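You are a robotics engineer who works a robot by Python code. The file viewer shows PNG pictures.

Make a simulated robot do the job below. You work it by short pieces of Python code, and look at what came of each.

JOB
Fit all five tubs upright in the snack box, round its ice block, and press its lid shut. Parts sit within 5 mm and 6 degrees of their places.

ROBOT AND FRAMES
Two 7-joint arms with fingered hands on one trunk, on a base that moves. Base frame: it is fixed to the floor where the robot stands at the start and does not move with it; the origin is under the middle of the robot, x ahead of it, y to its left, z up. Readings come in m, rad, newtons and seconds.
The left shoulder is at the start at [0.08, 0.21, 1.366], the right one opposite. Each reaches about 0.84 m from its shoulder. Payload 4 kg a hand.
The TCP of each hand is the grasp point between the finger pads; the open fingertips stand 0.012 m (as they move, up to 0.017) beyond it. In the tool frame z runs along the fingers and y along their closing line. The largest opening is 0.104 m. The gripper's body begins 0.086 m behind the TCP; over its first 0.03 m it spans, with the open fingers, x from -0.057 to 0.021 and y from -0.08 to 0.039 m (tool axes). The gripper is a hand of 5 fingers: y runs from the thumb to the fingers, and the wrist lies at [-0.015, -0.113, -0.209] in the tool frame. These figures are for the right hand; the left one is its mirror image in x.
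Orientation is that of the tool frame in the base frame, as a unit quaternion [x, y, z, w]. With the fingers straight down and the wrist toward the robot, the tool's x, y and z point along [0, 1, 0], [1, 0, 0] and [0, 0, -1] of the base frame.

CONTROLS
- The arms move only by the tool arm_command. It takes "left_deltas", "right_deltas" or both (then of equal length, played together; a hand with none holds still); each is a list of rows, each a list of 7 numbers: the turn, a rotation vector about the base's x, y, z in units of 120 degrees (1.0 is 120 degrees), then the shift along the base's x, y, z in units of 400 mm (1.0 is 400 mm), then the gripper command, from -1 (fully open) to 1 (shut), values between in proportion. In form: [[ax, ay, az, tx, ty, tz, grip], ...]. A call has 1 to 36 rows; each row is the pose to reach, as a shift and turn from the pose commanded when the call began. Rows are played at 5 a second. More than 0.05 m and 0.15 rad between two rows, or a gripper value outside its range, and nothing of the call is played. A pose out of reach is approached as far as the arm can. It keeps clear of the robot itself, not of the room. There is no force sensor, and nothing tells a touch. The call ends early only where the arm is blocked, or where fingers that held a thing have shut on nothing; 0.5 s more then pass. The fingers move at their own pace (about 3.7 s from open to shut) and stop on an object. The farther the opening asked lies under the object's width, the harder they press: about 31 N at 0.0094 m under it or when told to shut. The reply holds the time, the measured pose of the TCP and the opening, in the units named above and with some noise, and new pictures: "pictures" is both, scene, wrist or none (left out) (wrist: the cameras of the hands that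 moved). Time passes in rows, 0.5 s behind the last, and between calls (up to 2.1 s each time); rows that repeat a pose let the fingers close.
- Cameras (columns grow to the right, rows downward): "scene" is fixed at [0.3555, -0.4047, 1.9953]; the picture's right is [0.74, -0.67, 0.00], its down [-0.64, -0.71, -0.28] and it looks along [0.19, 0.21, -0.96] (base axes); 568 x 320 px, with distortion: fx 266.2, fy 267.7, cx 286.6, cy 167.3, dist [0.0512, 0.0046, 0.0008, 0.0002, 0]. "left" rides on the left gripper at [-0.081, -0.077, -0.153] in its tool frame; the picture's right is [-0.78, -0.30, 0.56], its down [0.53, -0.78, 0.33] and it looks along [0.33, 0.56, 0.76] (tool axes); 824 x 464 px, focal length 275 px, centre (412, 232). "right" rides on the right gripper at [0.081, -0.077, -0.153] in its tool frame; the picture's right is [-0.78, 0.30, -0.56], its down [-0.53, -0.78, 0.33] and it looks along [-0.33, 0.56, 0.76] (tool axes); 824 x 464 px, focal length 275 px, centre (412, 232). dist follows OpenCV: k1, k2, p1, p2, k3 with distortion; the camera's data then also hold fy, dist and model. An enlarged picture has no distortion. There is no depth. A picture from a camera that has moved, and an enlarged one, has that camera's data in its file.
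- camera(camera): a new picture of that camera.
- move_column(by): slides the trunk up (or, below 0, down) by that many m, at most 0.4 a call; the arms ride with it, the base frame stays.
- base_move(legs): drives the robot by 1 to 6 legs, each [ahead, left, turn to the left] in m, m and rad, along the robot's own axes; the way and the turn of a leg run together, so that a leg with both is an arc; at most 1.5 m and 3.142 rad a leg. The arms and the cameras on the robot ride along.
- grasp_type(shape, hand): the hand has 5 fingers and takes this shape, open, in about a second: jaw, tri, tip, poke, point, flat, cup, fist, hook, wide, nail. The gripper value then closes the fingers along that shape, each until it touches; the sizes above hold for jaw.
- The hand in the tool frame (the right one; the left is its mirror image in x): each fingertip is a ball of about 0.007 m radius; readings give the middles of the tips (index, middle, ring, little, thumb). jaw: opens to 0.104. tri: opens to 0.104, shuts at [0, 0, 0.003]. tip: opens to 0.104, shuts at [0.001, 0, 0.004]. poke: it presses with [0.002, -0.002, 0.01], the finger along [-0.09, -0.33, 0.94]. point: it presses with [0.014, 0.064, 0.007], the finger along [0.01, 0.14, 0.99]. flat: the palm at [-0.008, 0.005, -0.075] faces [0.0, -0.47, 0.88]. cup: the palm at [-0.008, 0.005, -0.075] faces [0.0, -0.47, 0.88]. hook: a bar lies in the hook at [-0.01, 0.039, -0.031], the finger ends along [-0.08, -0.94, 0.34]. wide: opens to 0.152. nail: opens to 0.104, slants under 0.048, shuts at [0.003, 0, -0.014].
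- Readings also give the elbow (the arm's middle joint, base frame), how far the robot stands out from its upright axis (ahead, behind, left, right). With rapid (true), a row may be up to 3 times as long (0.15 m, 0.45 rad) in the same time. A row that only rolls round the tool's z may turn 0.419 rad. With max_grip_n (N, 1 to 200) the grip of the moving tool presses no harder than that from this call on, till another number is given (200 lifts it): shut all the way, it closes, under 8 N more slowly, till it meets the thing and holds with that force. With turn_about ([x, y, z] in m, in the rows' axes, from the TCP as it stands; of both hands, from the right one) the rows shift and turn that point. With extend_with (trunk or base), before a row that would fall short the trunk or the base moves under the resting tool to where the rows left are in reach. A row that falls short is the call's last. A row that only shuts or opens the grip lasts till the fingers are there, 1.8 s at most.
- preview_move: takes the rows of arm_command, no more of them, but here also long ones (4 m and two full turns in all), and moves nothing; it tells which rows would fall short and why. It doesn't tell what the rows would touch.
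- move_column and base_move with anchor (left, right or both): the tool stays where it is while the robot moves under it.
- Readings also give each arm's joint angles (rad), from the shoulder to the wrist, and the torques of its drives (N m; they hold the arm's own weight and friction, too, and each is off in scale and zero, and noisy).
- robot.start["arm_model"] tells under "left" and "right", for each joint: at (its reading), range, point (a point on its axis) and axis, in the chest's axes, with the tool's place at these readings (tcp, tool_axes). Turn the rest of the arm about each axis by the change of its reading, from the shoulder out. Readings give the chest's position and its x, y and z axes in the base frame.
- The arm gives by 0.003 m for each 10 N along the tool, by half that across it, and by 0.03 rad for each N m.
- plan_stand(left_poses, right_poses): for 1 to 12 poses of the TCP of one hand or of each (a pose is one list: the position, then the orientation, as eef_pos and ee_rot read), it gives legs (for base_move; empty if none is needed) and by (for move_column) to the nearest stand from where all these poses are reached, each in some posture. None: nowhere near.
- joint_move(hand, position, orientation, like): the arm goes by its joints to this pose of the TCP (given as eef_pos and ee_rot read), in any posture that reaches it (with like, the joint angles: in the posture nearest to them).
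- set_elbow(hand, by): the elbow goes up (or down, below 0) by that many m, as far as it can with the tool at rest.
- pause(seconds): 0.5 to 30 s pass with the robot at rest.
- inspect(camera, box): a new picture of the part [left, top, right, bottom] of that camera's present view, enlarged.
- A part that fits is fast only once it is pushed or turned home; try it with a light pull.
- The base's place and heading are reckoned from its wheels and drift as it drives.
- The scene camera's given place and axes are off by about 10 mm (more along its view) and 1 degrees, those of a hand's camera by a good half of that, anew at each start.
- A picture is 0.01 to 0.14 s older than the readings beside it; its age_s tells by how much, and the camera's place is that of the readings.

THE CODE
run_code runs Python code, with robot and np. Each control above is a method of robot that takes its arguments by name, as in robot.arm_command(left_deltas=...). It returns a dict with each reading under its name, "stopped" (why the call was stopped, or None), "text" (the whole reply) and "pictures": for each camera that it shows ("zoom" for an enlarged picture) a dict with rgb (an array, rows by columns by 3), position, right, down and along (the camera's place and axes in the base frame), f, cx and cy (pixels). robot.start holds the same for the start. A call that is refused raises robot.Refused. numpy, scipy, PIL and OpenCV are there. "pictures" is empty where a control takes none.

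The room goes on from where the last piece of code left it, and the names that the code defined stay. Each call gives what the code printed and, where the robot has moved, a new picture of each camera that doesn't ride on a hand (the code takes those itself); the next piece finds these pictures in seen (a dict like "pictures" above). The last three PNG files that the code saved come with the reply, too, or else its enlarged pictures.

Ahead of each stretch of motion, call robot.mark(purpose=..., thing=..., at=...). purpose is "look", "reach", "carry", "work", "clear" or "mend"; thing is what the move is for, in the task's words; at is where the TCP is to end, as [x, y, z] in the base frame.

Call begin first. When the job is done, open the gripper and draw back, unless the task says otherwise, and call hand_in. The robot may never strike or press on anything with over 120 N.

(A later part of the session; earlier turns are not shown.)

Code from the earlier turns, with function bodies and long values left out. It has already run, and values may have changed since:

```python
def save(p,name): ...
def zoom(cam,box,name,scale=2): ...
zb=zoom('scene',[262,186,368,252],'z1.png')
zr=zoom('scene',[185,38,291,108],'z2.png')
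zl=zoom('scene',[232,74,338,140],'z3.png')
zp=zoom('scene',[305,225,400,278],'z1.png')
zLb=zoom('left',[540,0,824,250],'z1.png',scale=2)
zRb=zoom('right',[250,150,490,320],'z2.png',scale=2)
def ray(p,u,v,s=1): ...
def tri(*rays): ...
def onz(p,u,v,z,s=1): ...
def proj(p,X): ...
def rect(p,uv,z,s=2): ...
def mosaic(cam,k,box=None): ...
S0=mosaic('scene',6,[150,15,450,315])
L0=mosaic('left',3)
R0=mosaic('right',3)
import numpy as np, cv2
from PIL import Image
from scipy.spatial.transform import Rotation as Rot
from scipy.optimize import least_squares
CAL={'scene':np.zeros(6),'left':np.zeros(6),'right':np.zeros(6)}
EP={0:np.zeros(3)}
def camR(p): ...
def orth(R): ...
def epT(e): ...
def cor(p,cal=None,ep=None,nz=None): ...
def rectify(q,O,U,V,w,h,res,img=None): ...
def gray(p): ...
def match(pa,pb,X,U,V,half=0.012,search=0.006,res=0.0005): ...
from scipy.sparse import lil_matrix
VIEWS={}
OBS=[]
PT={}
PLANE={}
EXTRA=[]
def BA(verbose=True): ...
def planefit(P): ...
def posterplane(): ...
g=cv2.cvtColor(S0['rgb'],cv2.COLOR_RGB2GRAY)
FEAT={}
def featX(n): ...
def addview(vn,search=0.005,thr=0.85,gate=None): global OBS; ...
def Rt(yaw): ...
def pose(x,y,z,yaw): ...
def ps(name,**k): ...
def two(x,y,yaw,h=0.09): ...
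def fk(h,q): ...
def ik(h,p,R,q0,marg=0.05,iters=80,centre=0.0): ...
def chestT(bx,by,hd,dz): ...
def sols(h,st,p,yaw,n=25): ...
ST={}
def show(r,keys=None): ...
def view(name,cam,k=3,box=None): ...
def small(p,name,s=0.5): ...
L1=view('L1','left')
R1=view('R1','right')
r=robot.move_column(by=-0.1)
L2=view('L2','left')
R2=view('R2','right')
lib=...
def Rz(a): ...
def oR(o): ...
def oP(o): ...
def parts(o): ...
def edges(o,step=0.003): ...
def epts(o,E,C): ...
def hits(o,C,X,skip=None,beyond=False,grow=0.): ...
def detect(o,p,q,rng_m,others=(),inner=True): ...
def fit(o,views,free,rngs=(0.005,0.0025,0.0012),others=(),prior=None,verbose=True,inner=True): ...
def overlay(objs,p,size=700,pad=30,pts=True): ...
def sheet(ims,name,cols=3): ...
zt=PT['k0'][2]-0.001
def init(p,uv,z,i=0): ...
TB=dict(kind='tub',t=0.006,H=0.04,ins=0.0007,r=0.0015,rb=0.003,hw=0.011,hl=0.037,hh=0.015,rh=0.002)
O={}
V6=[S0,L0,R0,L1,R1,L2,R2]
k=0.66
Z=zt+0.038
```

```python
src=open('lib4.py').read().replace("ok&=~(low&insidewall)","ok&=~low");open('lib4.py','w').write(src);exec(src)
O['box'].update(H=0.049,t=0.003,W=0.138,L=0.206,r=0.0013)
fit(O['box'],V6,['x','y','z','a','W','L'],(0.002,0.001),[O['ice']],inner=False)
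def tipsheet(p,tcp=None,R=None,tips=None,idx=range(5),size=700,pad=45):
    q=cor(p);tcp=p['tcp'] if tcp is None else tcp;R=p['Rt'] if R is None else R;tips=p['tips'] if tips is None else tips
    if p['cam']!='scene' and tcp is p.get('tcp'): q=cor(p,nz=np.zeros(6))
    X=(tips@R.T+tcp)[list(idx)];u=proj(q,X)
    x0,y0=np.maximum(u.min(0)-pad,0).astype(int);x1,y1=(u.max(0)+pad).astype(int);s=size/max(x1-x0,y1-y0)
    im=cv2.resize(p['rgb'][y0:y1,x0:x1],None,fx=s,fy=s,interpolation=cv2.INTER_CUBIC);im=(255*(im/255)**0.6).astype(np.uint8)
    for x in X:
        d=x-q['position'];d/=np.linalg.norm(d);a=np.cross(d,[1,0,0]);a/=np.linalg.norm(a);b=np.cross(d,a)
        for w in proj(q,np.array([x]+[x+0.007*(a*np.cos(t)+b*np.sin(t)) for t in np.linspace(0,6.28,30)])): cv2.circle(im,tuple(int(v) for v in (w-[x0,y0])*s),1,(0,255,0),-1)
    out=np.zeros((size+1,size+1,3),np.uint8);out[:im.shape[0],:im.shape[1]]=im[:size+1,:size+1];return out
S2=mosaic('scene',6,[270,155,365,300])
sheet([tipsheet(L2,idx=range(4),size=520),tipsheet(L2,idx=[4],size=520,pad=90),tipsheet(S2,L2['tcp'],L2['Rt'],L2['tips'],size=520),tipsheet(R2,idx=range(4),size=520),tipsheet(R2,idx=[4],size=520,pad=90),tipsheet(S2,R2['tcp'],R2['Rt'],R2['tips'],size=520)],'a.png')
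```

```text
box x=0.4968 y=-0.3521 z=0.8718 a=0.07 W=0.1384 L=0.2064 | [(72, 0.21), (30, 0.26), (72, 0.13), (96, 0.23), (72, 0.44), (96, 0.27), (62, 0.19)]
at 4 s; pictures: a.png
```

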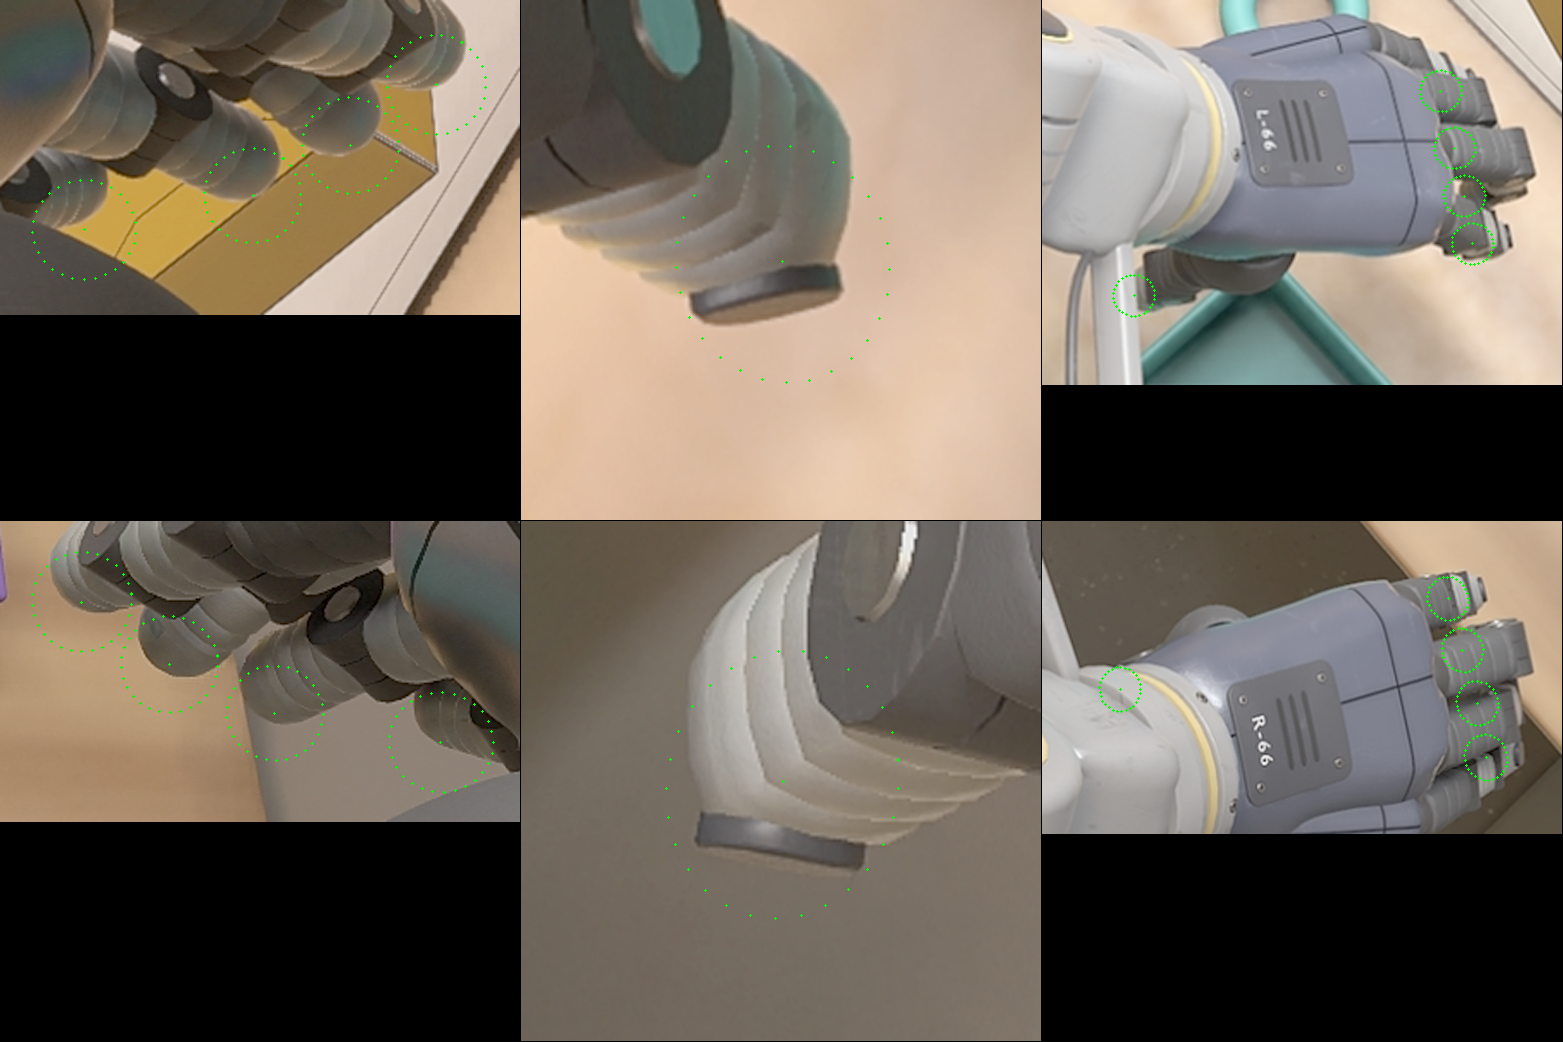

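```python
def tipobs(p,idx,uv,size=520,pad=45):
    q=cor(p,nz=np.zeros(6));X=(p['tips']@p['Rt'].T+p['tcp'])[list(idx)];u=proj(q,X)
    x0,y0=np.maximum(u.min(0)-pad,0).astype(int);x1,y1=(u.max(0)+pad).astype(int);s=size/max(x1-x0,y1-y0)
    return X,np.array(uv)/s+[x0,y0]
EXTRA[:]=[(L2,*tipobs(L2,range(4),[(420,42),(337,110),(233,153),(62,184)]),8.),(L2,*tipobs(L2,[4],[(760-521,210)],pad=90),7.),
(R2,*tipobs(R2,range(4),[(96,565-521),(185,630-521),(289,677-521),(460,710-521)]),8.),(R2,*tipobs(R2,[4],[(793-521,745-521)],pad=90),7.)]
src=open('lib2.py').read()
src=src.replace("        return np.concatenate(out)\n","        for p,X,uv,sg in EXTRA:\n            ci=cams.index(p['cam']);out.append(((proj(cor(p,x[6*ci:6*ci+6],np.zeros(3),np.zeros(6)),X)-uv)/sg).ravel())\n        return np.concatenate(out)\n")
src=src.replace("    from scipy.optimize._numdiff","    Sp[k:,:18]=1\n    from scipy.optimize._numdiff")
src=src[src.index('def BA'):];open('lib2b.py','w').write(src);exec(src)
PT0={k:v.copy() for k,v in PT.items()}
def rebase():
    ks=[k for k in PT0 if k in PT];A=np.array([PT0[k] for k in ks]);B=np.array([PT[k] for k in ks])
    ok=np.ones(len(A),bool)
    for _ in range(3):
        a,b=A[ok].mean(0),B[ok].mean(0);R=Rot.align_vectors(B[ok]-b,A[ok]-a)[0];s=np.linalg.norm(B[ok]-b)/np.linalg.norm(A[ok]-a)
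        e=np.linalg.norm(s*R.apply(A-a)+b-B,axis=1);ok=e<=max(3*np.median(e),1e-5)
    for o in O.values():
        p=s*R.apply(oP(o)-a)+b;o.update(x=p[0],y=p[1],z=p[2],a=o['a']+R.as_rotvec()[2])
    print('rebase shift',b-a,'rot',R.as_rotvec(),'scale',round(s,4));PT0.clear();PT0.update({k:v.copy() for k,v in PT.items()})
BA();rebase()
fit(O['box'],V6,['x','y','z','a','W','L'],(0.002,0.001),[O['ice']],inner=False)
fit(O['green'],V6,['x','y','z','a','W','L'],(0.002,0.001))
sheet([tipsheet(L2,idx=range(4),size=520),tipsheet(L2,idx=[4],size=520,pad=90),tipsheet(S2,L2['tcp'],L2['Rt'],L2['tips'],size=520),tipsheet(R2,idx=range(4),size=520),tipsheet(R2,idx=[4],size=520,pad=90),tipsheet(S2,R2['tcp'],R2['Rt'],R2['tips'],size=520)],'a.png')
```

```text
scene [-0.005  -0.0061 -0.0242  0.0164 -0.0249 -0.0064] +- [0.0021 0.0029 0.0036 0.0023 0.002  0.0032]
left [ 0.0055  0.0077 -0.0016 -0.0032  0.01   -0.0002] +- [0.0009 0.0007 0.0013 0.0022 0.0024 0.0025]
right [-0.0004  0.0006  0.0087  0.0078 -0.0042  0.0041] +- [0.0008 0.0008 0.0011 0.0025 0.002  0.0024]
ep 1 [-0.0012 -0.0003  0.0053]
L0 30 med px 0.22 nz [ 0.0004 -0.0002 -0.0002  0.0004  0.0011  0.0002]
L1 38 med px 0.12 nz [-0.0004 -0.0006  0.0004  0.0008 -0.0011 -0.0007]
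L2 32 med px 0.11 nz [ 0.0002  0.0007 -0.0003 -0.001   0.0004  0.0005]
R0 67 med px 0.12 nz [-0.0004 -0.0002 -0.      0.0004 -0.0011 -0.0006]
R1 12 med px 0.12 nz [ 0.0004  0.0002  0.0001 -0.0008  0.0011  0.0007]
R2 2 med px 0.11 nz [-0.0001 -0.0001 -0.0002  0.0008 -0.0003  0.    ]
S0 77 med px 0.12 nz None
card z 0.818 sd [0.0024 0.0018 0.0026]
rebase shift [-0.0017  0.0027 -0.0045] rot [-0.0003  0.0009  0.0028] scale 1.004
box x=0.4940 y=-0.3503 z=0.8672 a=0.24 W=0.1390 L=0.2074 | [(72, 0.22), (30, 0.29), (72, 0.22), (96, 0.16), (72, 0.33), (96, 0.21), (62, 0.26)]
green x=0.5834 y=-0.5706 z=0.8555 a=-15.58 W=0.0317 L=0.0667 | [(66, 0.24), (0, 0), (45, 0.08), (58, 0.29), (42, 0.22), (29, 0.21), (39, 0.37)]
at 4 s; pictures: a.png
```

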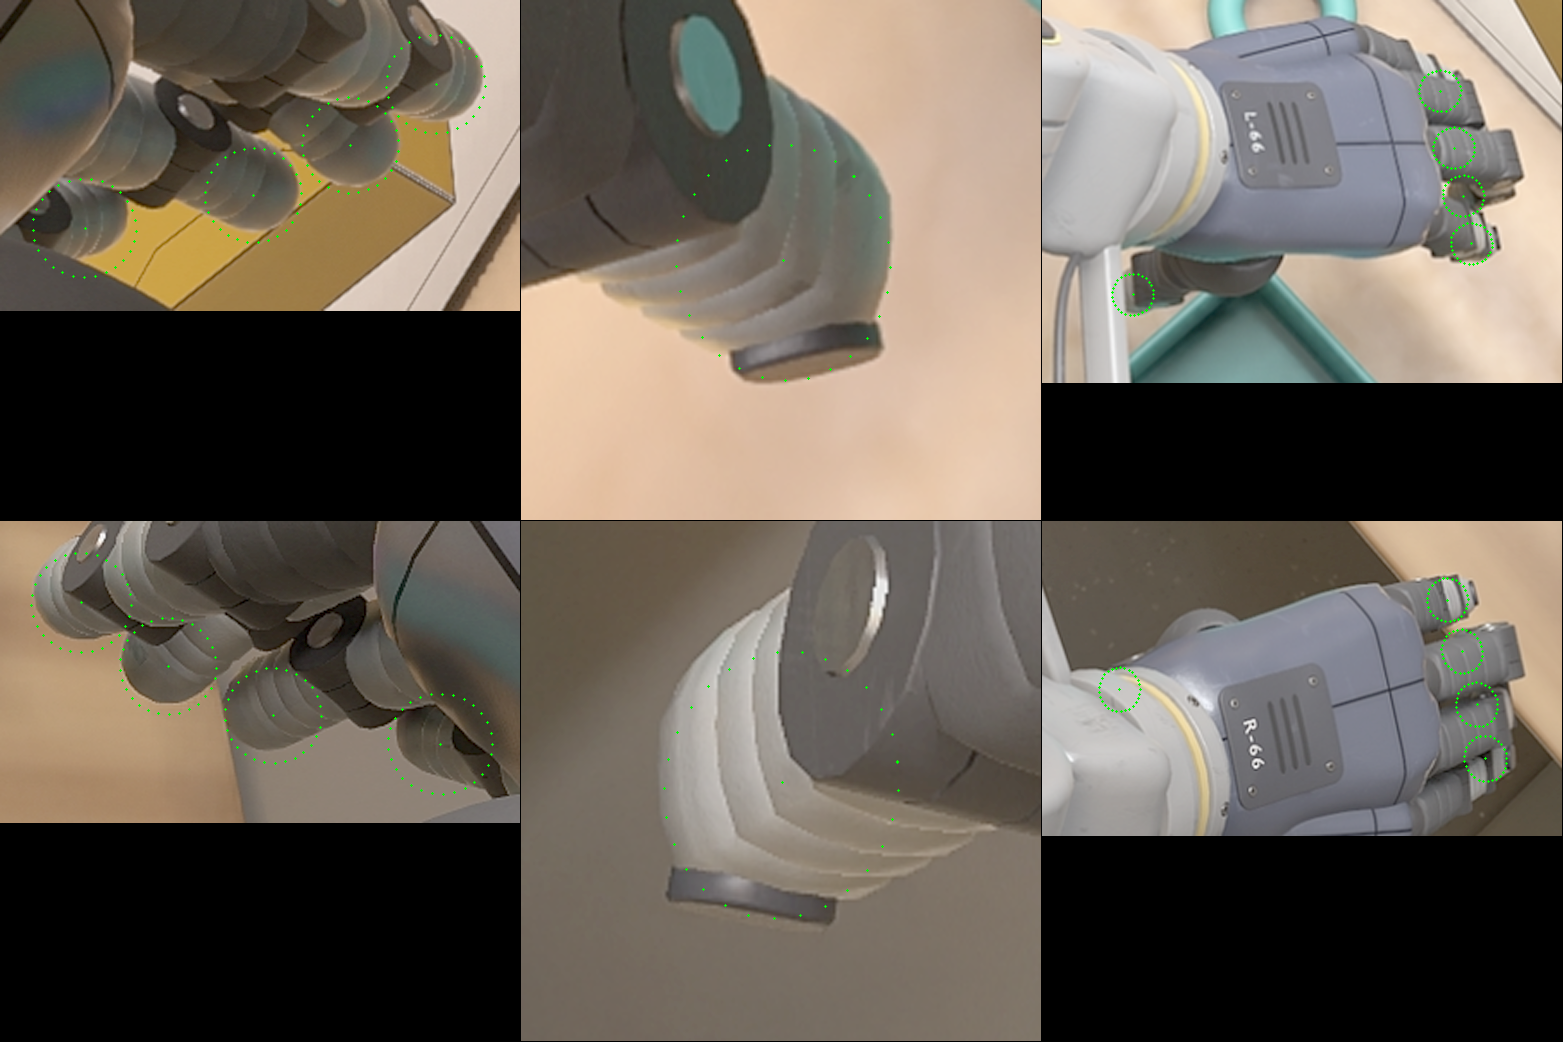

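```python
lib=r'''
from scipy.spatial.transform import Slerp
GR={'left':-1.,'right':-1.}
def gw(w): return float(np.clip(1-2*w/0.104,-1,1))
def cur(h): return np.array(ST[h+'_eef_pos']),Rot.from_quat(ST[h+'_ee_rot']).as_matrix()
def curve(P,rad):
    P=[np.array(p,float) for p in P];out=[P[0]]
    for i in range(1,len(P)-1):
        a,b,c=P[i-1],P[i],P[i+1];la,lc=np.linalg.norm(a-b),np.linalg.norm(c-b)
        ra=min(rad,la*(0.7 if i==1 else 0.5));rc=min(rad,lc*(0.7 if i==len(P)-2 else 0.5))
        p0=b+(a-b)/la*ra;p2=b+(c-b)/lc*rc
        out+=[(1-t)**2*p0+2*t*(1-t)*b+t*t*p2 for t in np.linspace(0,1,15)]
    out=np.array(out+[P[-1]]);s=np.r_[0,np.cumsum(np.linalg.norm(np.diff(out,axis=0),axis=1))]
    return out,s
def prof(n):
    k=np.arange(n)+.5;m=min(3.,n/2);v=np.minimum(1,np.minimum(k,n-k)/m);return np.cumsum(v)/v.sum()
def rows(h,way,R=None,g=None,n=None,step=0.04,rad=0.06,rspan=(0,1),gspan=(0,0.8)):
    p0,R0=cur(h);C,s=curve([p0]+list(way),rad)
    rv=np.zeros(3) if R is None else Rot.from_matrix(R@R0.T).as_rotvec()
    g0=GR[h];g=g0 if g is None else g
    def mk(n):
        u=prof(n);pos=np.c_[[np.interp(u*s[-1],s,C[:,i]) for i in range(3)]].T-p0
        w=np.clip((u-rspan[0])/(rspan[1]-rspan[0]),0,1);gg=g0+(g-g0)*np.clip(((np.arange(n)+1)/n-gspan[0])/(gspan[1]-gspan[0]),0,1)
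        return np.c_[w[:,None]*rv/np.radians(120),pos/0.4,gg]
    if n is None:
        for n in range(2,37):
            d=np.diff(np.r_[np.zeros((1,7)),mk(n)],axis=0)
            if np.linalg.norm(d[:,3:6],axis=1).max()*.4<=step and np.linalg.norm(d[:,:3],axis=1).max()*np.radians(120)<=0.13: break
    return mk(n)
def go(preview=False,**k):
    a={h+'_deltas':k.pop(h).tolist() for h in('left','right') if h in k}
    if preview: print(robot.preview_move(**a)['text']);return
    r=robot.arm_command(**a,**k)
    for h in('left','right'):
        if h+'_deltas' in a: GR[h]=a[h+'_deltas'][-1][6]
    show(r);extra=[l for l in r['text'].split('\n') if not any(l.startswith(x) for x in('time_s','left_','right_','trunk travel','robot x','stands out','chest'))]
    if extra: print(extra)
    return r
'''
open('lib5.py','w').write(lib);exec(lib)
def above(n,dz): return oP(O[n])+[0,0,dz]
rr=rows('right',[above('green',0.06)],Rt(np.degrees(O['green']['a'])),gw(0.036),n=14)
rl=rows('left',[[0.66,-0.11,0.96],above('yellow',0.06)],Rt(np.degrees(O['yellow']['a'])),gw(0.036),n=14,rad=0.15)
go(True,left=rl,right=rr)
robot.mark(purpose='reach',thing='green tub',at=above('green',0.014).tolist())
r=go(left=rl,right=rr);print(above('green',0.06),above('yellow',0.06));print(r['left_fingertips'],r['right_fingertips'])
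L3=view('L3','left');R3=view('R3','right');small(L3,'a.png');small(R3,'b.png')
```

```text
every row is in reach
left fingertips at the last pose, as now bent (base frame): [[0.837, 0.006, 0.912], [0.838, 0.023, 0.911], [0.839, 0.04, 0.915], [0.836, 0.055, 0.934], [0.72, 0.011, 0.913]]
right fingertips at the last pose, as now bent (base frame): [[0.641, -0.58, 0.913], [0.638, -0.596, 0.912], [0.633, -0.613, 0.916], [0.627, -0.627, 0.935], [0.527, -0.554, 0.914]]
t 8.3 stopped None | time_s: 8.3
  left [0.7802 0.0105 0.9147] [-0.16  0.32  0.16] w 0.0355 q [-0.07  0.17  0.21  1.89 -0.26 -1.45  0.33] elb [0.43 0.12 0.97]
  right [ 0.5827 -0.5687  0.9152] [  0.     0.   -15.69] w 0.0358 q [ 0.31  0.6   0.07  1.31  0.33 -1.37 -0.6 ] elb [ 0.3  -0.34  1.01]
  base [0.2291, -0.0021, -0.519] chest [0.2301, -0.0036, 1.2649]
["left joints allow a turn about the tool's z of: [3.84, -3.142]", "right joints allow a turn about the tool's z of: [2.618, -1.396]"]
[ 0.5834 -0.5706  0.9155] [0.7791 0.011  0.915 ]
[[-0.0067, 0.0249, 0.004], [0.0119, 0.0251, 0.0039], [0.0273, 0.0256, -0.0001], [0.0424, 0.0275, -0.012], [-0.0001, -0.0256, 0.0024]] [[0.0059, 0.0252, 0.0042], [-0.0115, 0.0254, 0.0042], [-0.027, 0.026, -0.0001], [-0.0427, 0.028, -0.0129], [0.0004, -0.0254, 0.0037]]
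at 8 s; pictures: scene, a.png, b.png
```

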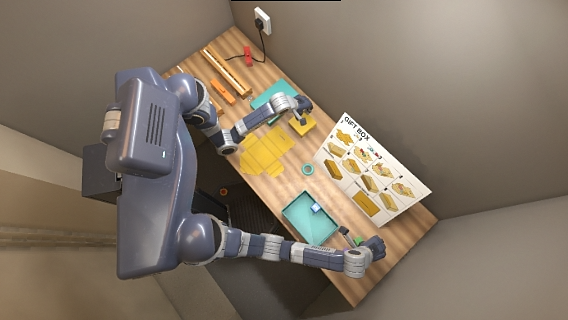

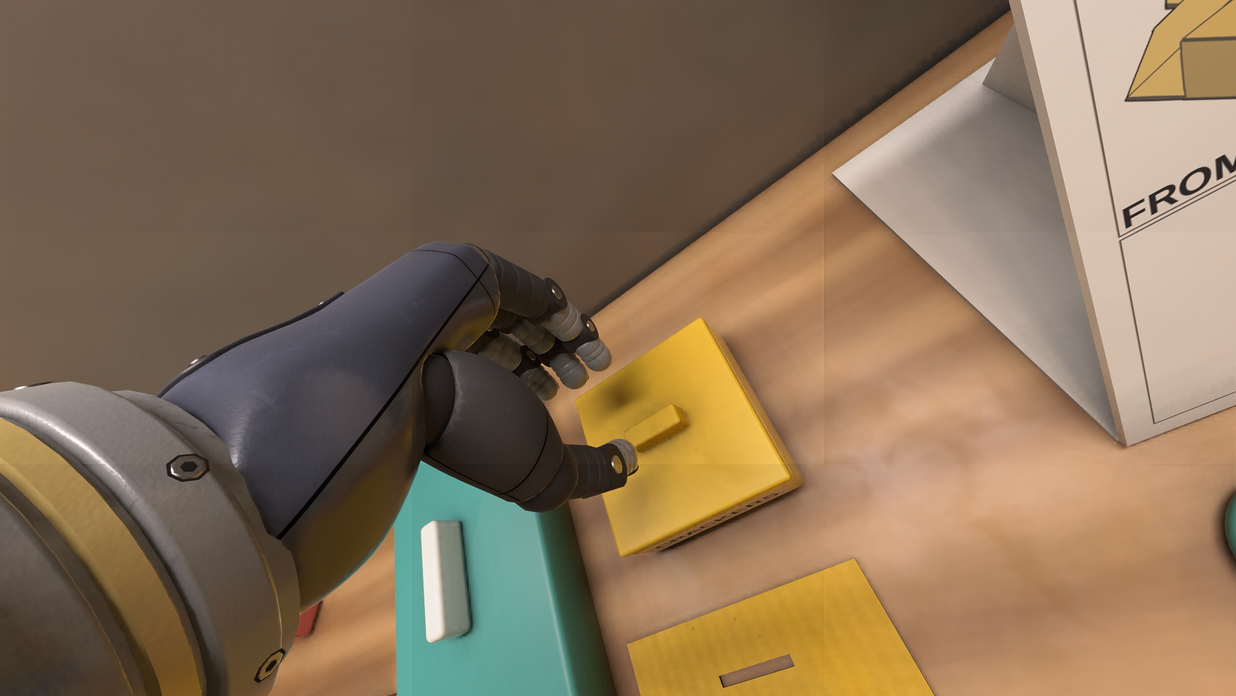

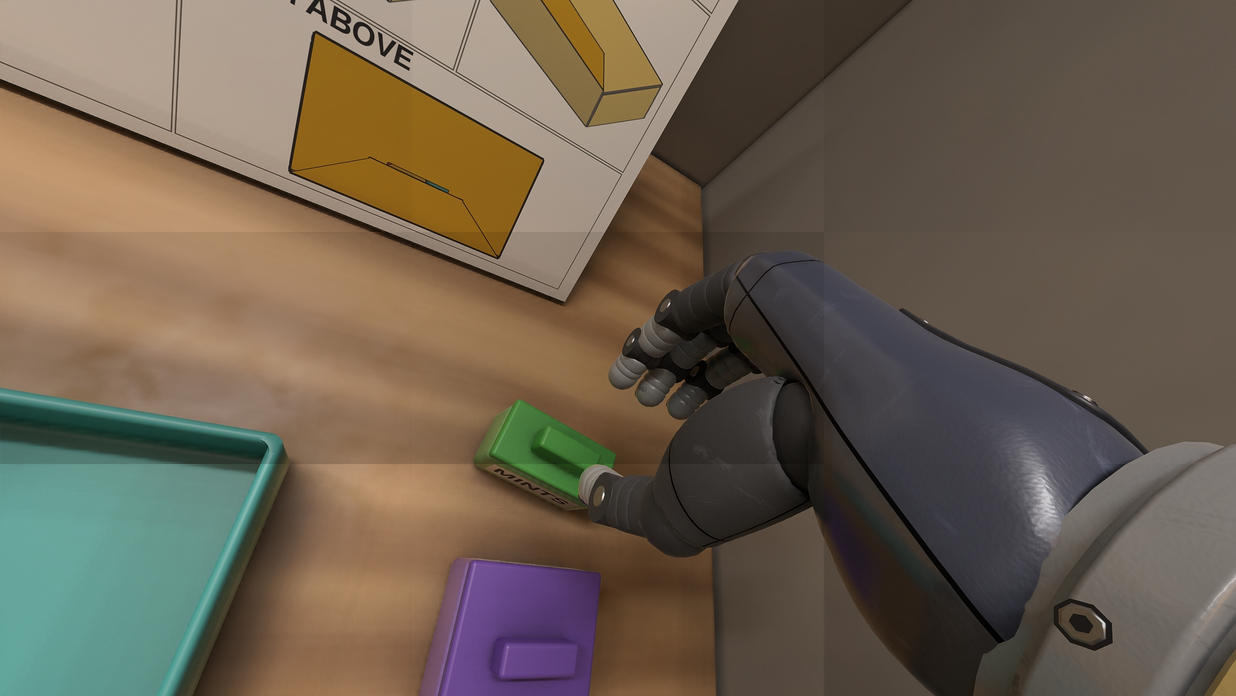

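```python
for n in('L1','L2','L3','R1','R2','R3'):
    p=VIEWS[n];print(n,p['Rt'].T@(p['position']-p['tcp']),Rot.from_matrix(p['Rt'].T@orth(camR(p))).as_rotvec())
lib=r'''
from scipy.optimize._numdiff import approx_derivative, group_columns
EO={}  # key -> [object copy, free names, {view name:(E,U,n)}]
NZ=[0.0005,0.001]
def vname(p): return next((k for k,v in VIEWS.items() if v is p),None)
def keep(key,o,free=('x','y','z','a','W','L')):
    d=EO[key][2] if key in EO else {}
    for p,D in o['_D']:
        if len(D[0])>=12 and vname(p): d[vname(p)]=D
    EO[key]=[{k:v for k,v in o.items() if k!='_D'},list(free),d]
def BA(verbose=True):
    names=sorted({o[0] for o in OBS});names=[n for n in names if sum(o[0]==n for o in OBS)>=2]
    pi={n:i for i,n in enumerate(names)};obs=[o for o in OBS if o[0] in pi]
    vs=sorted({o[1] for o in obs}|{v for e in EO.values() for v in e[2]});hv=[v for v in vs if VIEWS[v]['cam']!='scene']
    eps=sorted({VIEWS[v].get('ep',0) for v in hv}-{0})
    for n in names:
        if n not in PT: PT[n]=tri(*[ray(cor(VIEWS[o[1]]),o[2],o[3]) for o in obs if o[0]==n])[0]
    I={};xs=[];k=0
    for key,val in [(c,CAL[c]) for c in('scene','left','right')]+[(('v',v),VIEWS[v].get('nz',np.zeros(6))) for v in hv]+[(('e',e),EP[e]) for e in eps]+[(('o',n),[e[0].get(f,0.) for f in e[1]]) for n,e in EO.items()]+[('P',np.concatenate([PT[n] for n in names]))]:
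        I[key]=np.arange(k,k+len(val));k+=len(val);xs.append(val)
    x0=np.concatenate(xs);c_=I['P'][0]
    byv={v:(np.array([pi[o[0]] for o in obs if o[1]==v]),np.array([o[2:5] for o in obs if o[1]==v])) for v in vs}
    gi=[pi[n] for n in names if n in PLANE]
    rob=lambda r,nr:r*np.sqrt(np.log1p((nr/2)**2))*2/nr
    def res(x,dep=None,d=None):
        P=x[c_:].reshape(-1,3);out=[]
        def add(r,cols):
            out.append(r)
            if dep is not None: dep.extend(cols() if callable(cols) else [cols]*len(r))
        for v in vs:
            p=VIEWS[v];e=p.get('ep',0);cols=list(I[p['cam']])+list(I.get(('v',v),[]))+list(I.get(('e',e),[]))
            q=cor(p,x[I[p['cam']]],x[I['e',e]] if e in eps else np.zeros(3),x[I['v',v]] if v in hv else np.zeros(6));ii,uv=byv[v]
            if len(ii):
                r=proj(q,P[ii])-uv[:,:2]
                if d is not None: d.setdefault(v,[]).append((len(ii),round(float(np.median(np.linalg.norm(r,axis=1))),2)))
                r=r/uv[:,2:3];add(rob(r,np.linalg.norm(r,axis=1,keepdims=True)+1e-9).ravel(),lambda:[cols+[c_+3*i,c_+3*i+1,c_+3*i+2] for i in ii for _ in(0,1)])
            for n,(o,fr,D) in EO.items():
                if v in D:
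                    E,U,nn=D[v];oo=dict(o);oo.update(zip(fr,x[I['o',n]]));r=((proj(q,epts(oo,E,q['position'])[0])-U)*nn).sum(1)
                    if d is not None: d.setdefault(v,[]).append((n,round(float(np.median(np.abs(r))),2)))
                    r=r/0.4;add(rob(r,np.abs(r)+1e-9)*0.3,cols+list(I['o',n]))
        add(x[:6]/np.array([.007,.007,.018,.015,.015,.015]),lambda:[[i] for i in range(6)])
        add(x[6:18]/np.tile([.005,.005,.008,.008,.008,.008],2),lambda:[[i] for i in range(6,18)])
        for v in hv: add(x[I['v',v]]/np.repeat(NZ,3),lambda:[[i] for i in I['v',v]])
        for e in eps: add(x[I['e',e]]/.03,lambda:[[i] for i in I['e',e]])
        for n in EO: add((x-x0)[I['o',n]]/.02,lambda:[[i] for i in I['o',n]])
        add((P[gi,2]-P[gi,2].mean())/0.0004,[c_+3*i+2 for i in gi])
        zi=[I['o',n][2] for n in EO if n.endswith('0') and EO[n][0]['kind']=='tub']
        if zi: add((x[zi]-x[zi].mean())/0.0002,zi)
        for p,X,uv,sg in EXTRA: add(((proj(cor(p,x[I[p['cam']]],np.zeros(3),np.zeros(6)),X)-uv)/sg).ravel(),list(I[p['cam']]))
        return np.concatenate(out)
    dep=[];r=res(x0,dep);Sp=lil_matrix((len(r),len(x0)),dtype=int)
    for i,c in enumerate(dep): Sp.rows[i]=sorted(set(map(int,c)));Sp.data[i]=[1]*len(Sp.rows[i])
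    Sp=Sp.tocsr();gr=group_columns(Sp);x=x0.copy();lam=1e-7
    for it in range(30):
        J=approx_derivative(res,x,method='2-point',abs_step=1e-7,sparsity=(Sp,gr),f0=r);Hs=(J.T@J).toarray();g=J.T@r
        for _ in range(8):
            dx=-np.linalg.solve(Hs+lam*np.diag(np.diag(Hs)),g);rn=res(x+dx)
            if rn@rn<r@r: break
            lam*=10
        else: break
        imp=r@r-rn@rn;x=x+dx;r=rn;lam=max(lam/10,1e-11)
        if imp<2e-2: break
    sd=np.sqrt(np.diag(np.linalg.inv(Hs)))
    for c in CAL: CAL[c]=x[I[c]]
    for v in hv: VIEWS[v]['nz']=x[I['v',v]]
    for e in eps: EP[e]=x[I['e',e]]
    for n in names: PT[n]=x[c_+3*pi[n]:c_+3*pi[n]+3]
    for n,e in EO.items(): e[0].update(zip(e[1],map(float,x[I['o',n]])))
    if verbose:
        for c in CAL: print(c,CAL[c],'+-',sd[I[c]])
        d={};res(x,None,d)
        for v in (vs if verbose is True else verbose): print(v,d.get(v),VIEWS[v].get('nz'))
        for n in EO: print(n,x[I['o',n]],'+-',sd[I['o',n]][:3])
        print('card z',PT['k0'][2].round(4))
'''
open('lib6.py','w').write(lib);exec(lib)
# more poster features low on the sheet
m=np.zeros_like(g);cv2.fillPoly(m,[np.array([(990,868),(1060,770),(1470,1170),(1368,1255)])],255)
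for u,v,_ in FEAT.values(): cv2.circle(m,(int(u),int(v)),22,0,-1)
for i,(u,v) in enumerate(cv2.goodFeaturesToTrack(g,25,0.01,25,mask=m,blockSize=7)[:,0]+.5):
    FEAT['pq%d'%i]=(u,v,'poster');OBS.append(('pq%d'%i,'S0',u,v,0.5))
for v in ('L0','R0','L1','R1','L2','R2','L3','R3'): addview(v,0.005,0.78)
V8=V6+[L3,R3];F6=['x','y','z','a','W','L']
O['purple'].update({k:TB[k] for k in('H','hw','hl','hh','ins')});O['green'].update({k:TB[k] for k in('H','hw','hl','hh','ins')})
for n in('box','ice','green','purple','yellow'):
    fit(O[n],V8,F6,(0.003,0.0015),[O[k] for k in O if k!=n],inner=False);keep(n+'0',O[n])
BA();rebase()
```

```text
L1 [-0.0825 -0.0779 -0.1527] [-0.6722 -0.6692 -2.508 ]
L2 [-0.0823 -0.0757 -0.1534] [-0.6732 -0.6732 -2.5088]
L3 [-0.0795 -0.0765 -0.1538] [-0.6737 -0.6759 -2.5077]
R1 [ 0.0816 -0.0756 -0.151 ] [-0.6709  0.671   2.5052]
R2 [ 0.0801 -0.0757 -0.1515] [-0.6741  0.6716  2.5064]
R3 [ 0.0805 -0.0748 -0.1516] [-0.6742  0.6737  2.507 ]
L0 25 ['k0', 'k1', 'k2', 'k4', 'k5', 'k6', 'k7', 'k11', 'k12', 'ice', 'heart'] median shift [0.0002 0.0005]
R0 67 ['k0', 'k1', 'k2', 'k4', 'k5', 'k6', 'k7', 'k10', 'k11', 'k12', 'ice'] median shift [0.0001 0.0003]
L1 48 ['k0', 'k1', 'k4', 'k10', 'k11', 'ice'] median shift [0.0001 0.0002]
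R1 19 ['ice'] median shift [0.     0.0003]
L2 41 ['k0', 'k1', 'k11', 'ice'] median shift [0.0001 0.0004]
R2 6 ['ice'] median shift [0.     0.0002]
L3 2 ['k0', 'k3'] median shift [-0.0004  0.0016]
R3 9 [] median shift [-0.0018  0.001 ]
box x=0.4940 y=-0.3503 z=0.8672 a=0.24 W=0.1390 L=0.2074 | [(72, 0.24), (29, 0.28), (72, 0.18), (96, 0.18), (72, 0.35), (96, 0.21), (61, 0.28), (0, 0), (8, 0.1)]
ice x=0.5455 y=-0.3330 z=0.8662 a=0.25 W=0.0335 L=0.0330 | [(42, 0.34), (45, 0.23), (44, 0.16), (38, 0.29), (39, 0.36), (38, 0.25), (38, 0.23), (0, 0), (0, 0)]
green x=0.5832 y=-0.5705 z=0.8557 a=-15.55 W=0.0315 L=0.0666 | [(54, 0.17), (0, 0), (44, 0.12), (54, 0.28), (36, 0.21), (30, 0.23), (38, 0.31), (0, 0), (28, 0.48)]
purple x=0.4977 y=-0.5678 z=0.8567 a=-1.78 W=0.0637 L=0.0654 | [(67, 1.16), (0, 0), (39, 0.14), (60, 0.33), (44, 0.18), (40, 0.68), (55, 0.52), (0, 0), (55, 0.33)]
yellow x=0.7807 y=0.0123 z=0.8542 a=0.27 W=0.1008 L=0.0992 | [(55, 0.9), (47, 0.11), (7, 0.37), (49, 0.23), (0, 0), (0, 0), (0, 0), (53, 0.55), (0, 0)]
scene [-0.0053 -0.0028 -0.0227  0.0189 -0.0259 -0.0092] +- [0.0016 0.0017 0.0015 0.0013 0.0013 0.0015]
left [ 0.0057  0.0077 -0.003  -0.0056  0.0081 -0.0013] +- [0.0007 0.0006 0.001  0.0012 0.001  0.0013]
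right [-0.0002  0.0017  0.0092  0.0112 -0.0061  0.0046] +- [0.0007 0.0006 0.0011 0.0013 0.0011 0.0013]
L0 [(36, 0.17), ('box0', 0.06), ('ice0', 0.22), ('yellow0', 0.05)] [ 0.0005 -0.0006 -0.0002  0.0009  0.0004  0.0002]
L1 [(48, 0.09), ('box0', 0.06), ('ice0', 0.15), ('green0', 0.28), ('purple0', 0.25), ('yellow0', 0.07)] [-0.0007 -0.0008  0.0005  0.0004 -0.0007 -0.0007]
L2 [(41, 0.06), ('box0', 0.09), ('ice0', 0.24), ('green0', 0.36), ('purple0', 1.52)] [-0.0002  0.001  -0.0004 -0.0007  0.0001  0.0008]
L3 [(2, 0.21), ('yellow0', 0.15)] [ 0.0006  0.0006 -0.     -0.0008  0.0004 -0.0004]
R0 [(79, 0.09), ('box0', 0.09), ('ice0', 0.11), ('green0', 0.15), ('purple0', 0.12)] [-0.0004 -0.0004 -0.0007  0.0002 -0.0005 -0.0012]
R1 [(19, 0.09), ('box0', 0.1), ('ice0', 0.23), ('green0', 0.16), ('purple0', 0.09)] [ 0.0002  0.0005  0.     -0.0002  0.0004  0.0003]
R2 [(6, 0.17), ('box0', 0.13), ('ice0', 0.19), ('green0', 0.14), ('purple0', 0.09)] [-0.0003 -0.0005 -0.0007  0.0012 -0.001   0.0001]
R3 [(9, 6.52), ('green0', 0.4), ('purple0', 0.21)] [ 0.0002  0.0003  0.0013 -0.0009  0.0008  0.0009]
S0 [(91, 0.12), ('box0', 0.13), ('ice0', 0.32), ('green0', 0.14), ('purple0', 0.17), ('yellow0', 0.26)] None
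box0 [ 0.4933 -0.3494  0.8691  0.0067  0.1386  0.2065] +- [0.0007 0.0007 0.0012]
ice0 [ 0.5445 -0.3321  0.8682  0.0072  0.0334  0.0328] +- [0.0007 0.0007 0.0012]
green0 [ 0.5826 -0.5685  0.8575 -0.2691  0.0321  0.0662] +- [0.0009 0.0009 0.0012]
purple0 [ 0.4978 -0.5669  0.8574 -0.0285  0.0638  0.066 ] +- [0.0008 0.0009 0.0012]
yellow0 [0.7776 0.012  0.8575 0.0069 0.0996 0.0994] +- [0.001  0.0008 0.0012]
card z 0.821
rebase shift [-0.0018  0.0011  0.0021] rot [ 0.0019 -0.0007  0.0029] scale 0.9964
at 8 s; pictures: none, as the robot has not moved
```

```python
for n in('L1','L2','L3','R1','R2','R3'): print(n,VIEWS[n]['spread'])
q=cor(R3)
for o in OBS:
    if o[1]=='R3': print(o[0],np.round(o[2:4]),(proj(q,PT[o[0]])[0]-o[2:4]).round(1))
sheet([overlay([O['green']],R3,600),overlay([O['purple']],R3,600),overlay([O['box']],R3,600),overlay([O['yellow']],L3,600),overlay([O['purple']],S0,600),overlay([O['yellow']],S0,600)],'a.png')
for i in range(3):
    p=robot.camera(camera='right')['pictures']['right'];print(p['position'],p['along'],p['age_s'])
print(R3['position'],R3['along'])
```

```text
L1 [0. 0. 0.]
L2 [0. 0. 0.]
L3 [0. 0. 0.]
R1 [0. 0. 0.]
R2 [0. 0. 0.]
R3 [0. 0. 0.]
p15 [1081.  325.] [-3.  -4.5]
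p25 [1319.  169.] [-1.8 -6. ]
p33 [1208.  180.] [-2.3 -6.1]
p44 [908. 136.] [-4.8 -6.6]
pq0 [797. 113.] [-5.9 -7. ]
pq4 [585. 341.] [-7.1 -4.6]
pq5 [996. 509.] [-3.  -3.3]
pq11 [780. 331.] [-5.2 -4.6]
pq12 [894. 382.] [-3.9 -4. ]
[ 0.5324 -0.471   1.0668] [ 0.4456 -0.4722 -0.7605] 0.047
[ 0.5324 -0.471   1.0668] [ 0.4456 -0.4722 -0.7605] 0.047
[ 0.5324 -0.471   1.0668] [ 0.4456 -0.4722 -0.7605] 0.047
[ 0.5324 -0.471   1.0668] [ 0.4456 -0.4722 -0.7605]
at 8 s; pictures: a.png
```

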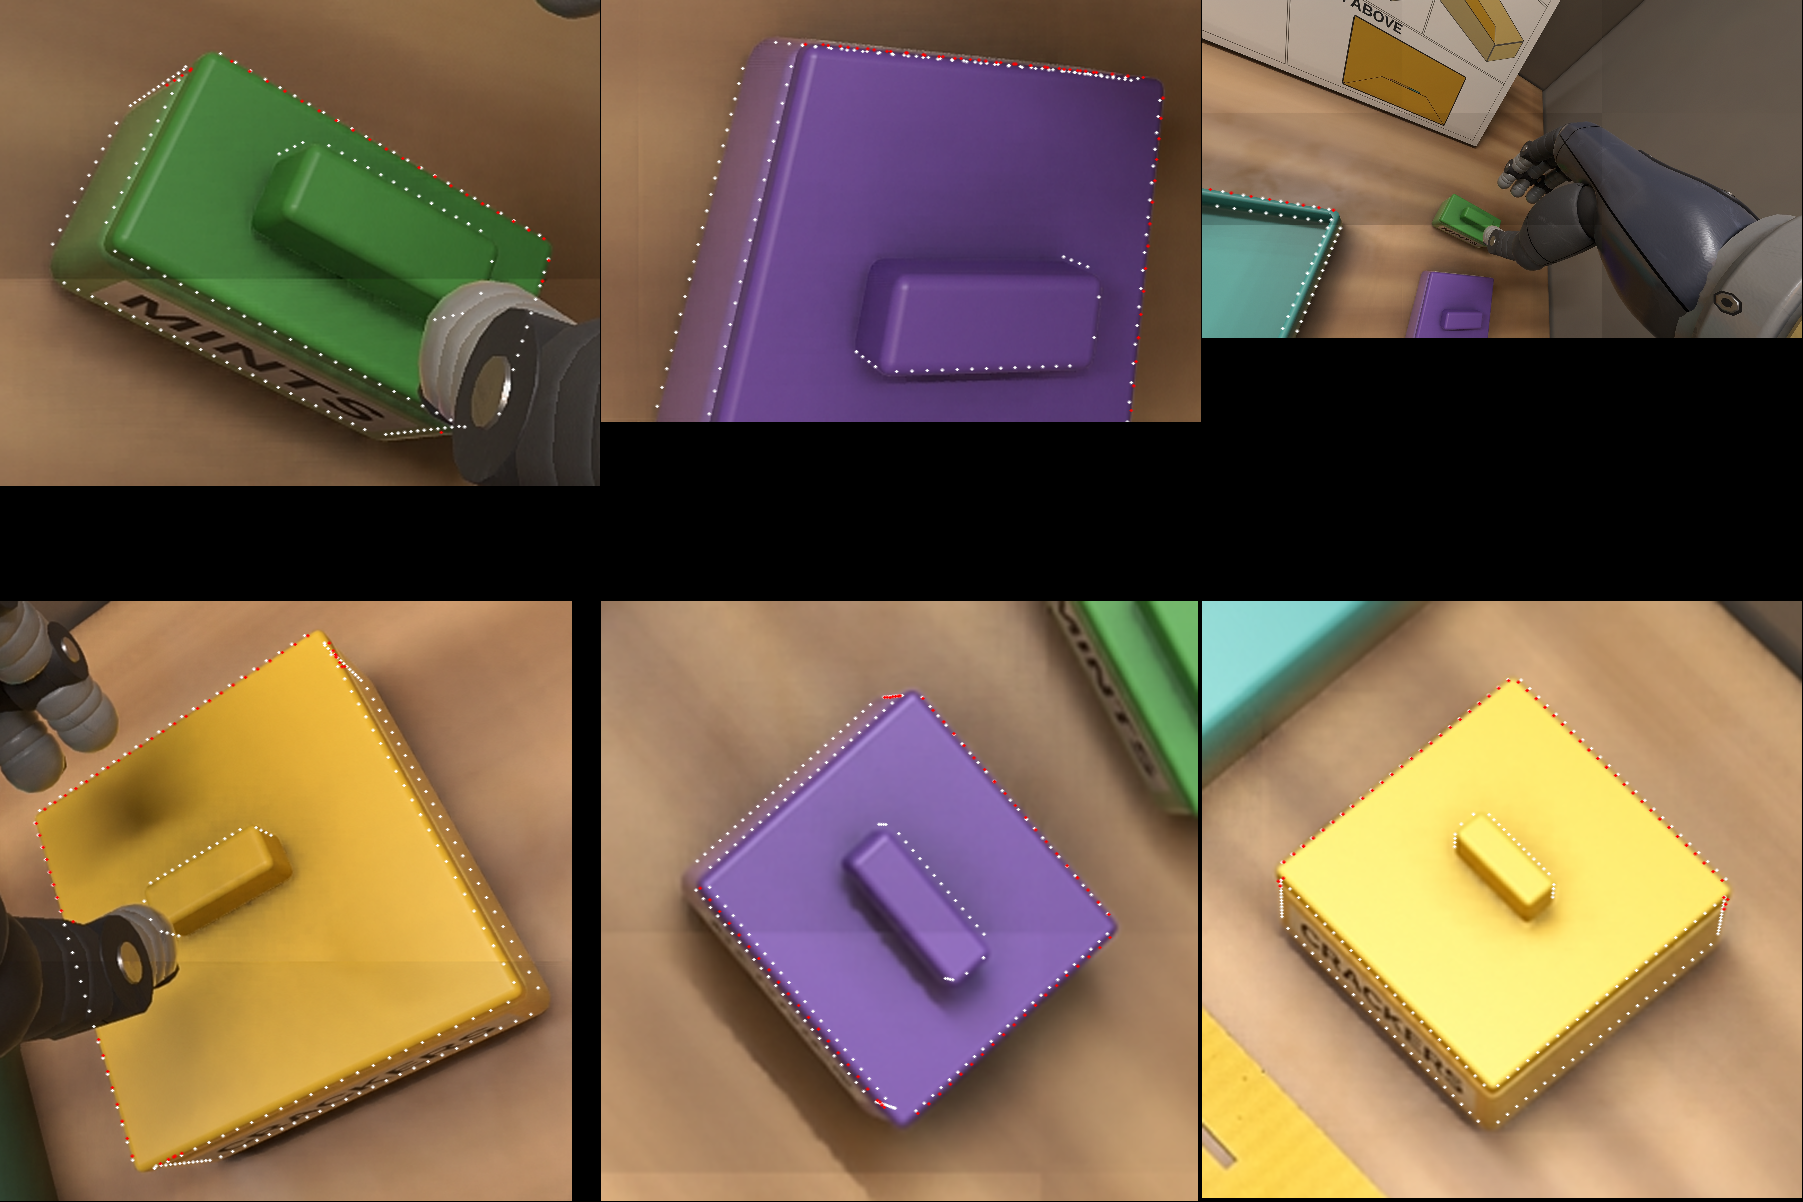

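```python
src=open('lib6.py').read()
src=src.replace("rob=lambda r,nr:r*np.sqrt(np.log1p((nr/2)**2))*2/nr","rob=lambda r,nr:r*np.sqrt(2*(np.sqrt(1+nr**2)-1)+1e-18)/nr")
open('lib6.py','w').write(src);exec(src)
for p,h in((L0,'left'),(R0,'right')):
    p['tcp']=np.array(robot.start[h+'_eef_pos']);p['Rt']=Rot.from_quat(robot.start[h+'_ee_rot']).as_matrix()
NOM={'left':np.array([-0.081,-0.077,-0.153]),'right':np.array([0.081,-0.077,-0.153])}
NOMR={'left':Rot.from_rotvec([-0.673,-0.6725,-2.5075]).as_matrix(),'right':Rot.from_rotvec([-0.673,0.6725,2.5075]).as_matrix()}
def avgpose(p):
    if 'raw' in p or p['cam']=='scene': return
    p['raw']=(p['position'].copy(),orth(camR(p)));h=p['cam']
    R=orth(0.5*p['raw'][1]+0.5*p['Rt']@NOMR[h]);p['R0']=R;p['right'],p['down'],p['along']=R.T
    p['position']=0.5*p['raw'][0]+0.5*(p['tcp']+R@NOMR[h].T@NOM[h])
def toolpose(p):
    # best estimate of the tool pose from the refined camera pose
    q=cor(p);h=p['cam'];c=CAL[h];Rc=camR(q)@Rot.from_rotvec(c[3:]).as_matrix().T;o=q['position']-Rc@c[:3];R=Rc@NOMR[h].T
    return o-R@NOM[h],R
for v in VIEWS.values(): avgpose(v)
def view(name,cam,k=3,box=None):
    p=mosaic(cam,k,box);VIEWS[name]=p
    if cam!='scene':
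        p['tcp']=np.array(ST[cam+'_eef_pos']);p['Rt']=Rot.from_quat(ST[cam+'_ee_rot']).as_matrix();p['tips']=np.array(ST[cam+'_fingertips']);avgpose(p)
    return p
EX=[]
for p,X,uv,sg in EXTRA:
    h=p['cam'];T=(X-p['tcp'])@p['Rt'];R=p['R0']@NOMR[h].T;EX.append((p,T@R.T+p['position']-R@NOM[h],uv,sg))
EXTRA[:]=EX
for n,(a,b) in dict(green=(1,2),purple=(2,2),yellow=(3,3),orange=(1,5),red=(1,3)).items(): O[n].update(W=a*.034-.002,L=b*.034-.002)
NZ=[0.0006,0.0012];EO.clear();BA(False);rebase()
F4=['x','y','z','a']
for it in range(2):
    EO.clear()
    for n in('box','ice','green','purple','yellow'):
        fr=F6 if n in('box','ice') else F4
        fit(O[n],V8,fr,(0.0029,0.0015),[O[k] for k in O if k!=n],inner=False,verbose=it==1);keep(n+'0',O[n],fr)
    BA(it==1);rebase()
```

```text
rebase shift [ 0.0007 -0.0016 -0.001 ] rot [-0.0005  0.0007 -0.0017] scale 1.0001
rebase shift [ 0.0004 -0.0002 -0.0002] rot [0.001  0.0002 0.0002] scale 1.0011
box x=0.4939 y=-0.3507 z=0.8679 a=0.29 W=0.1389 L=0.2070 | [(72, 0.14), (29, 0.09), (72, 0.07), (96, 0.08), (72, 0.06), (96, 0.08), (61, 0.08), (0, 0), (8, 0.29)]
ice x=0.5452 y=-0.3334 z=0.8672 a=0.34 W=0.0334 L=0.0329 | [(42, 0.22), (45, 0.26), (44, 0.1), (38, 0.21), (39, 0.24), (39, 0.29), (38, 0.22), (0, 0), (0, 0)]
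green x=0.5831 y=-0.5703 z=0.8561 a=-15.45 | [(52, 0.16), (0, 0), (43, 0.21), (54, 0.23), (37, 0.21), (31, 0.2), (37, 0.19), (0, 0), (27, 0.09)]
purple x=0.4970 y=-0.5685 z=0.8562 a=-1.67 | [(52, 0.12), (0, 0), (39, 0.08), (73, 0.18), (45, 0.12), (27, 0.35), (58, 0.13), (0, 0), (55, 0.12)]
yellow x=0.7792 y=0.0106 z=0.8562 a=0.27 | [(55, 0.33), (46, 0.05), (7, 0.06), (48, 0.03), (0, 0), (0, 0), (0, 0), (50, 0.14), (0, 0)]
scene [-0.0035 -0.0022 -0.0233  0.019  -0.026  -0.0076] +- [0.0017 0.0017 0.0012 0.0013 0.0014 0.0016]
left [ 0.0062  0.0061 -0.002  -0.0058  0.0091 -0.    ] +- [0.0007 0.0006 0.001  0.0013 0.0011 0.0014]
right [ 0.0006  0.0012  0.0112  0.01   -0.0063  0.0047] +- [0.0007 0.0006 0.0011 0.0013 0.0012 0.0014]
L0 [(36, 0.2), ('box0', 0.08), ('ice0', 0.22), ('yellow0', 0.04)] [ 0.0004 -0.0004  0.0002  0.0006 -0.0002 -0.0001]
L1 [(48, 0.08), ('box0', 0.08), ('ice0', 0.21), ('green0', 0.23), ('purple0', 0.18), ('yellow0', 0.02)] [-0.0001 -0.0003  0.0002 -0.0001  0.0004  0.0001]
L2 [(41, 0.05), ('box0', 0.07), ('ice0', 0.29), ('green0', 0.21), ('purple0', 0.36)] [-0.0001  0.0006 -0.0004 -0.0002  0.0002  0.0003]
L3 [(2, 0.2), ('yellow0', 0.12)] [ 0.0002  0.0003 -0.0002 -0.0004 -0.0001 -0.0004]
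R0 [(79, 0.09), ('box0', 0.06), ('ice0', 0.1), ('green0', 0.22), ('purple0', 0.09)] [ 0.     -0.0003 -0.001   0.0002  0.0001 -0.0006]
R1 [(19, 0.05), ('box0', 0.08), ('ice0', 0.23), ('green0', 0.21), ('purple0', 0.11)] [-0.0004  0.0003  0.0003 -0.0003 -0.0004  0.    ]
R2 [(6, 0.12), ('box0', 0.09), ('ice0', 0.22), ('green0', 0.2), ('purple0', 0.11)] [-0.0002 -0.0003 -0.0004  0.0005 -0.0005  0.0003]
R3 [(9, 0.07), ('green0', 0.09), ('purple0', 0.13)] [0.0004 0.     0.001  0.     0.0005 0.0004]
S0 [(91, 0.09), ('box0', 0.18), ('ice0', 0.21), ('green0', 0.16), ('purple0', 0.13), ('yellow0', 0.34)] None
box0 [ 0.4939 -0.3507  0.8679  0.0049  0.1389  0.2069] +- [0.0007 0.0007 0.0011]
ice0 [ 0.5452 -0.3334  0.8672  0.0059  0.0334  0.0329] +- [0.0007 0.0007 0.0011]
green0 [ 0.5831 -0.5703  0.8561 -0.2696] +- [0.0009 0.0007 0.0011]
purple0 [ 0.497  -0.5685  0.8562 -0.0289] +- [0.0008 0.0007 0.0011]
yellow0 [0.7792 0.0107 0.8561 0.0046] +- [0.0009 0.0008 0.0011]
card z 0.82
rebase shift [ 0. -0. -0.] rot [ 0.  0. -0.] scale 1.0
at 8 s; pictures: none, as the robot has not moved
```

```python
def setcur(p):
    t,R=toolpose(p);h=p['cam'];ST[h+'_eef_pos']=t;ST[h+'_ee_rot']=Rot.from_matrix(R).as_quat()
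def grip(rw,g,n=1):
    a=rw[-1].copy();a[6]=g;return np.vstack([rw]+[a]*n)
setcur(R3)
tg=above('green',0.0128)
robot.mark(purpose='reach',thing='green tub',at=tg.tolist())
rr=grip(rows('right',[tg],Rt(np.degrees(O['green']['a'])),n=6),1.0,1)
r=go(right=rr,max_grip_n=15);print(tg,r['right_fingertips'])
R4=view('R4','right');addview('R4',0.004,0.78);Image.fromarray(R4['rgb'][500:1300,700:1700]).save('a.png')
```

```text
t 11.8 stopped None | time_s: 11.8
  left [0.7803 0.0105 0.9147] [-0.16  0.32  0.16] w 0.0355 q [-0.07  0.17  0.21  1.89 -0.26 -1.45  0.33] elb [0.42 0.12 0.97]
  right [ 0.5815 -0.5691  0.8708] [  0.     0.   -15.11] w 0.0064 q [ 0.31  0.55  0.07  1.23  0.35 -1.25 -0.66] elb [ 0.29 -0.32  1.  ]
  base [0.2291, -0.0021, -0.519] chest [0.23, -0.0035, 1.2649]
["right joints allow a turn about the tool's z of: [2.443, -1.222]"]
[ 0.5831 -0.5703  0.8689] [[0.0053, 0.0117, 0.0049], [-0.0096, 0.0106, 0.004], [-0.0266, 0.0048, 0.0001], [-0.0428, 0.0073, -0.0118], [-0.0001, -0.011, 0.0032]]
R4 5 [] median shift [-0.0001  0.0006]
at 12 s; pictures: scene, a.png
```

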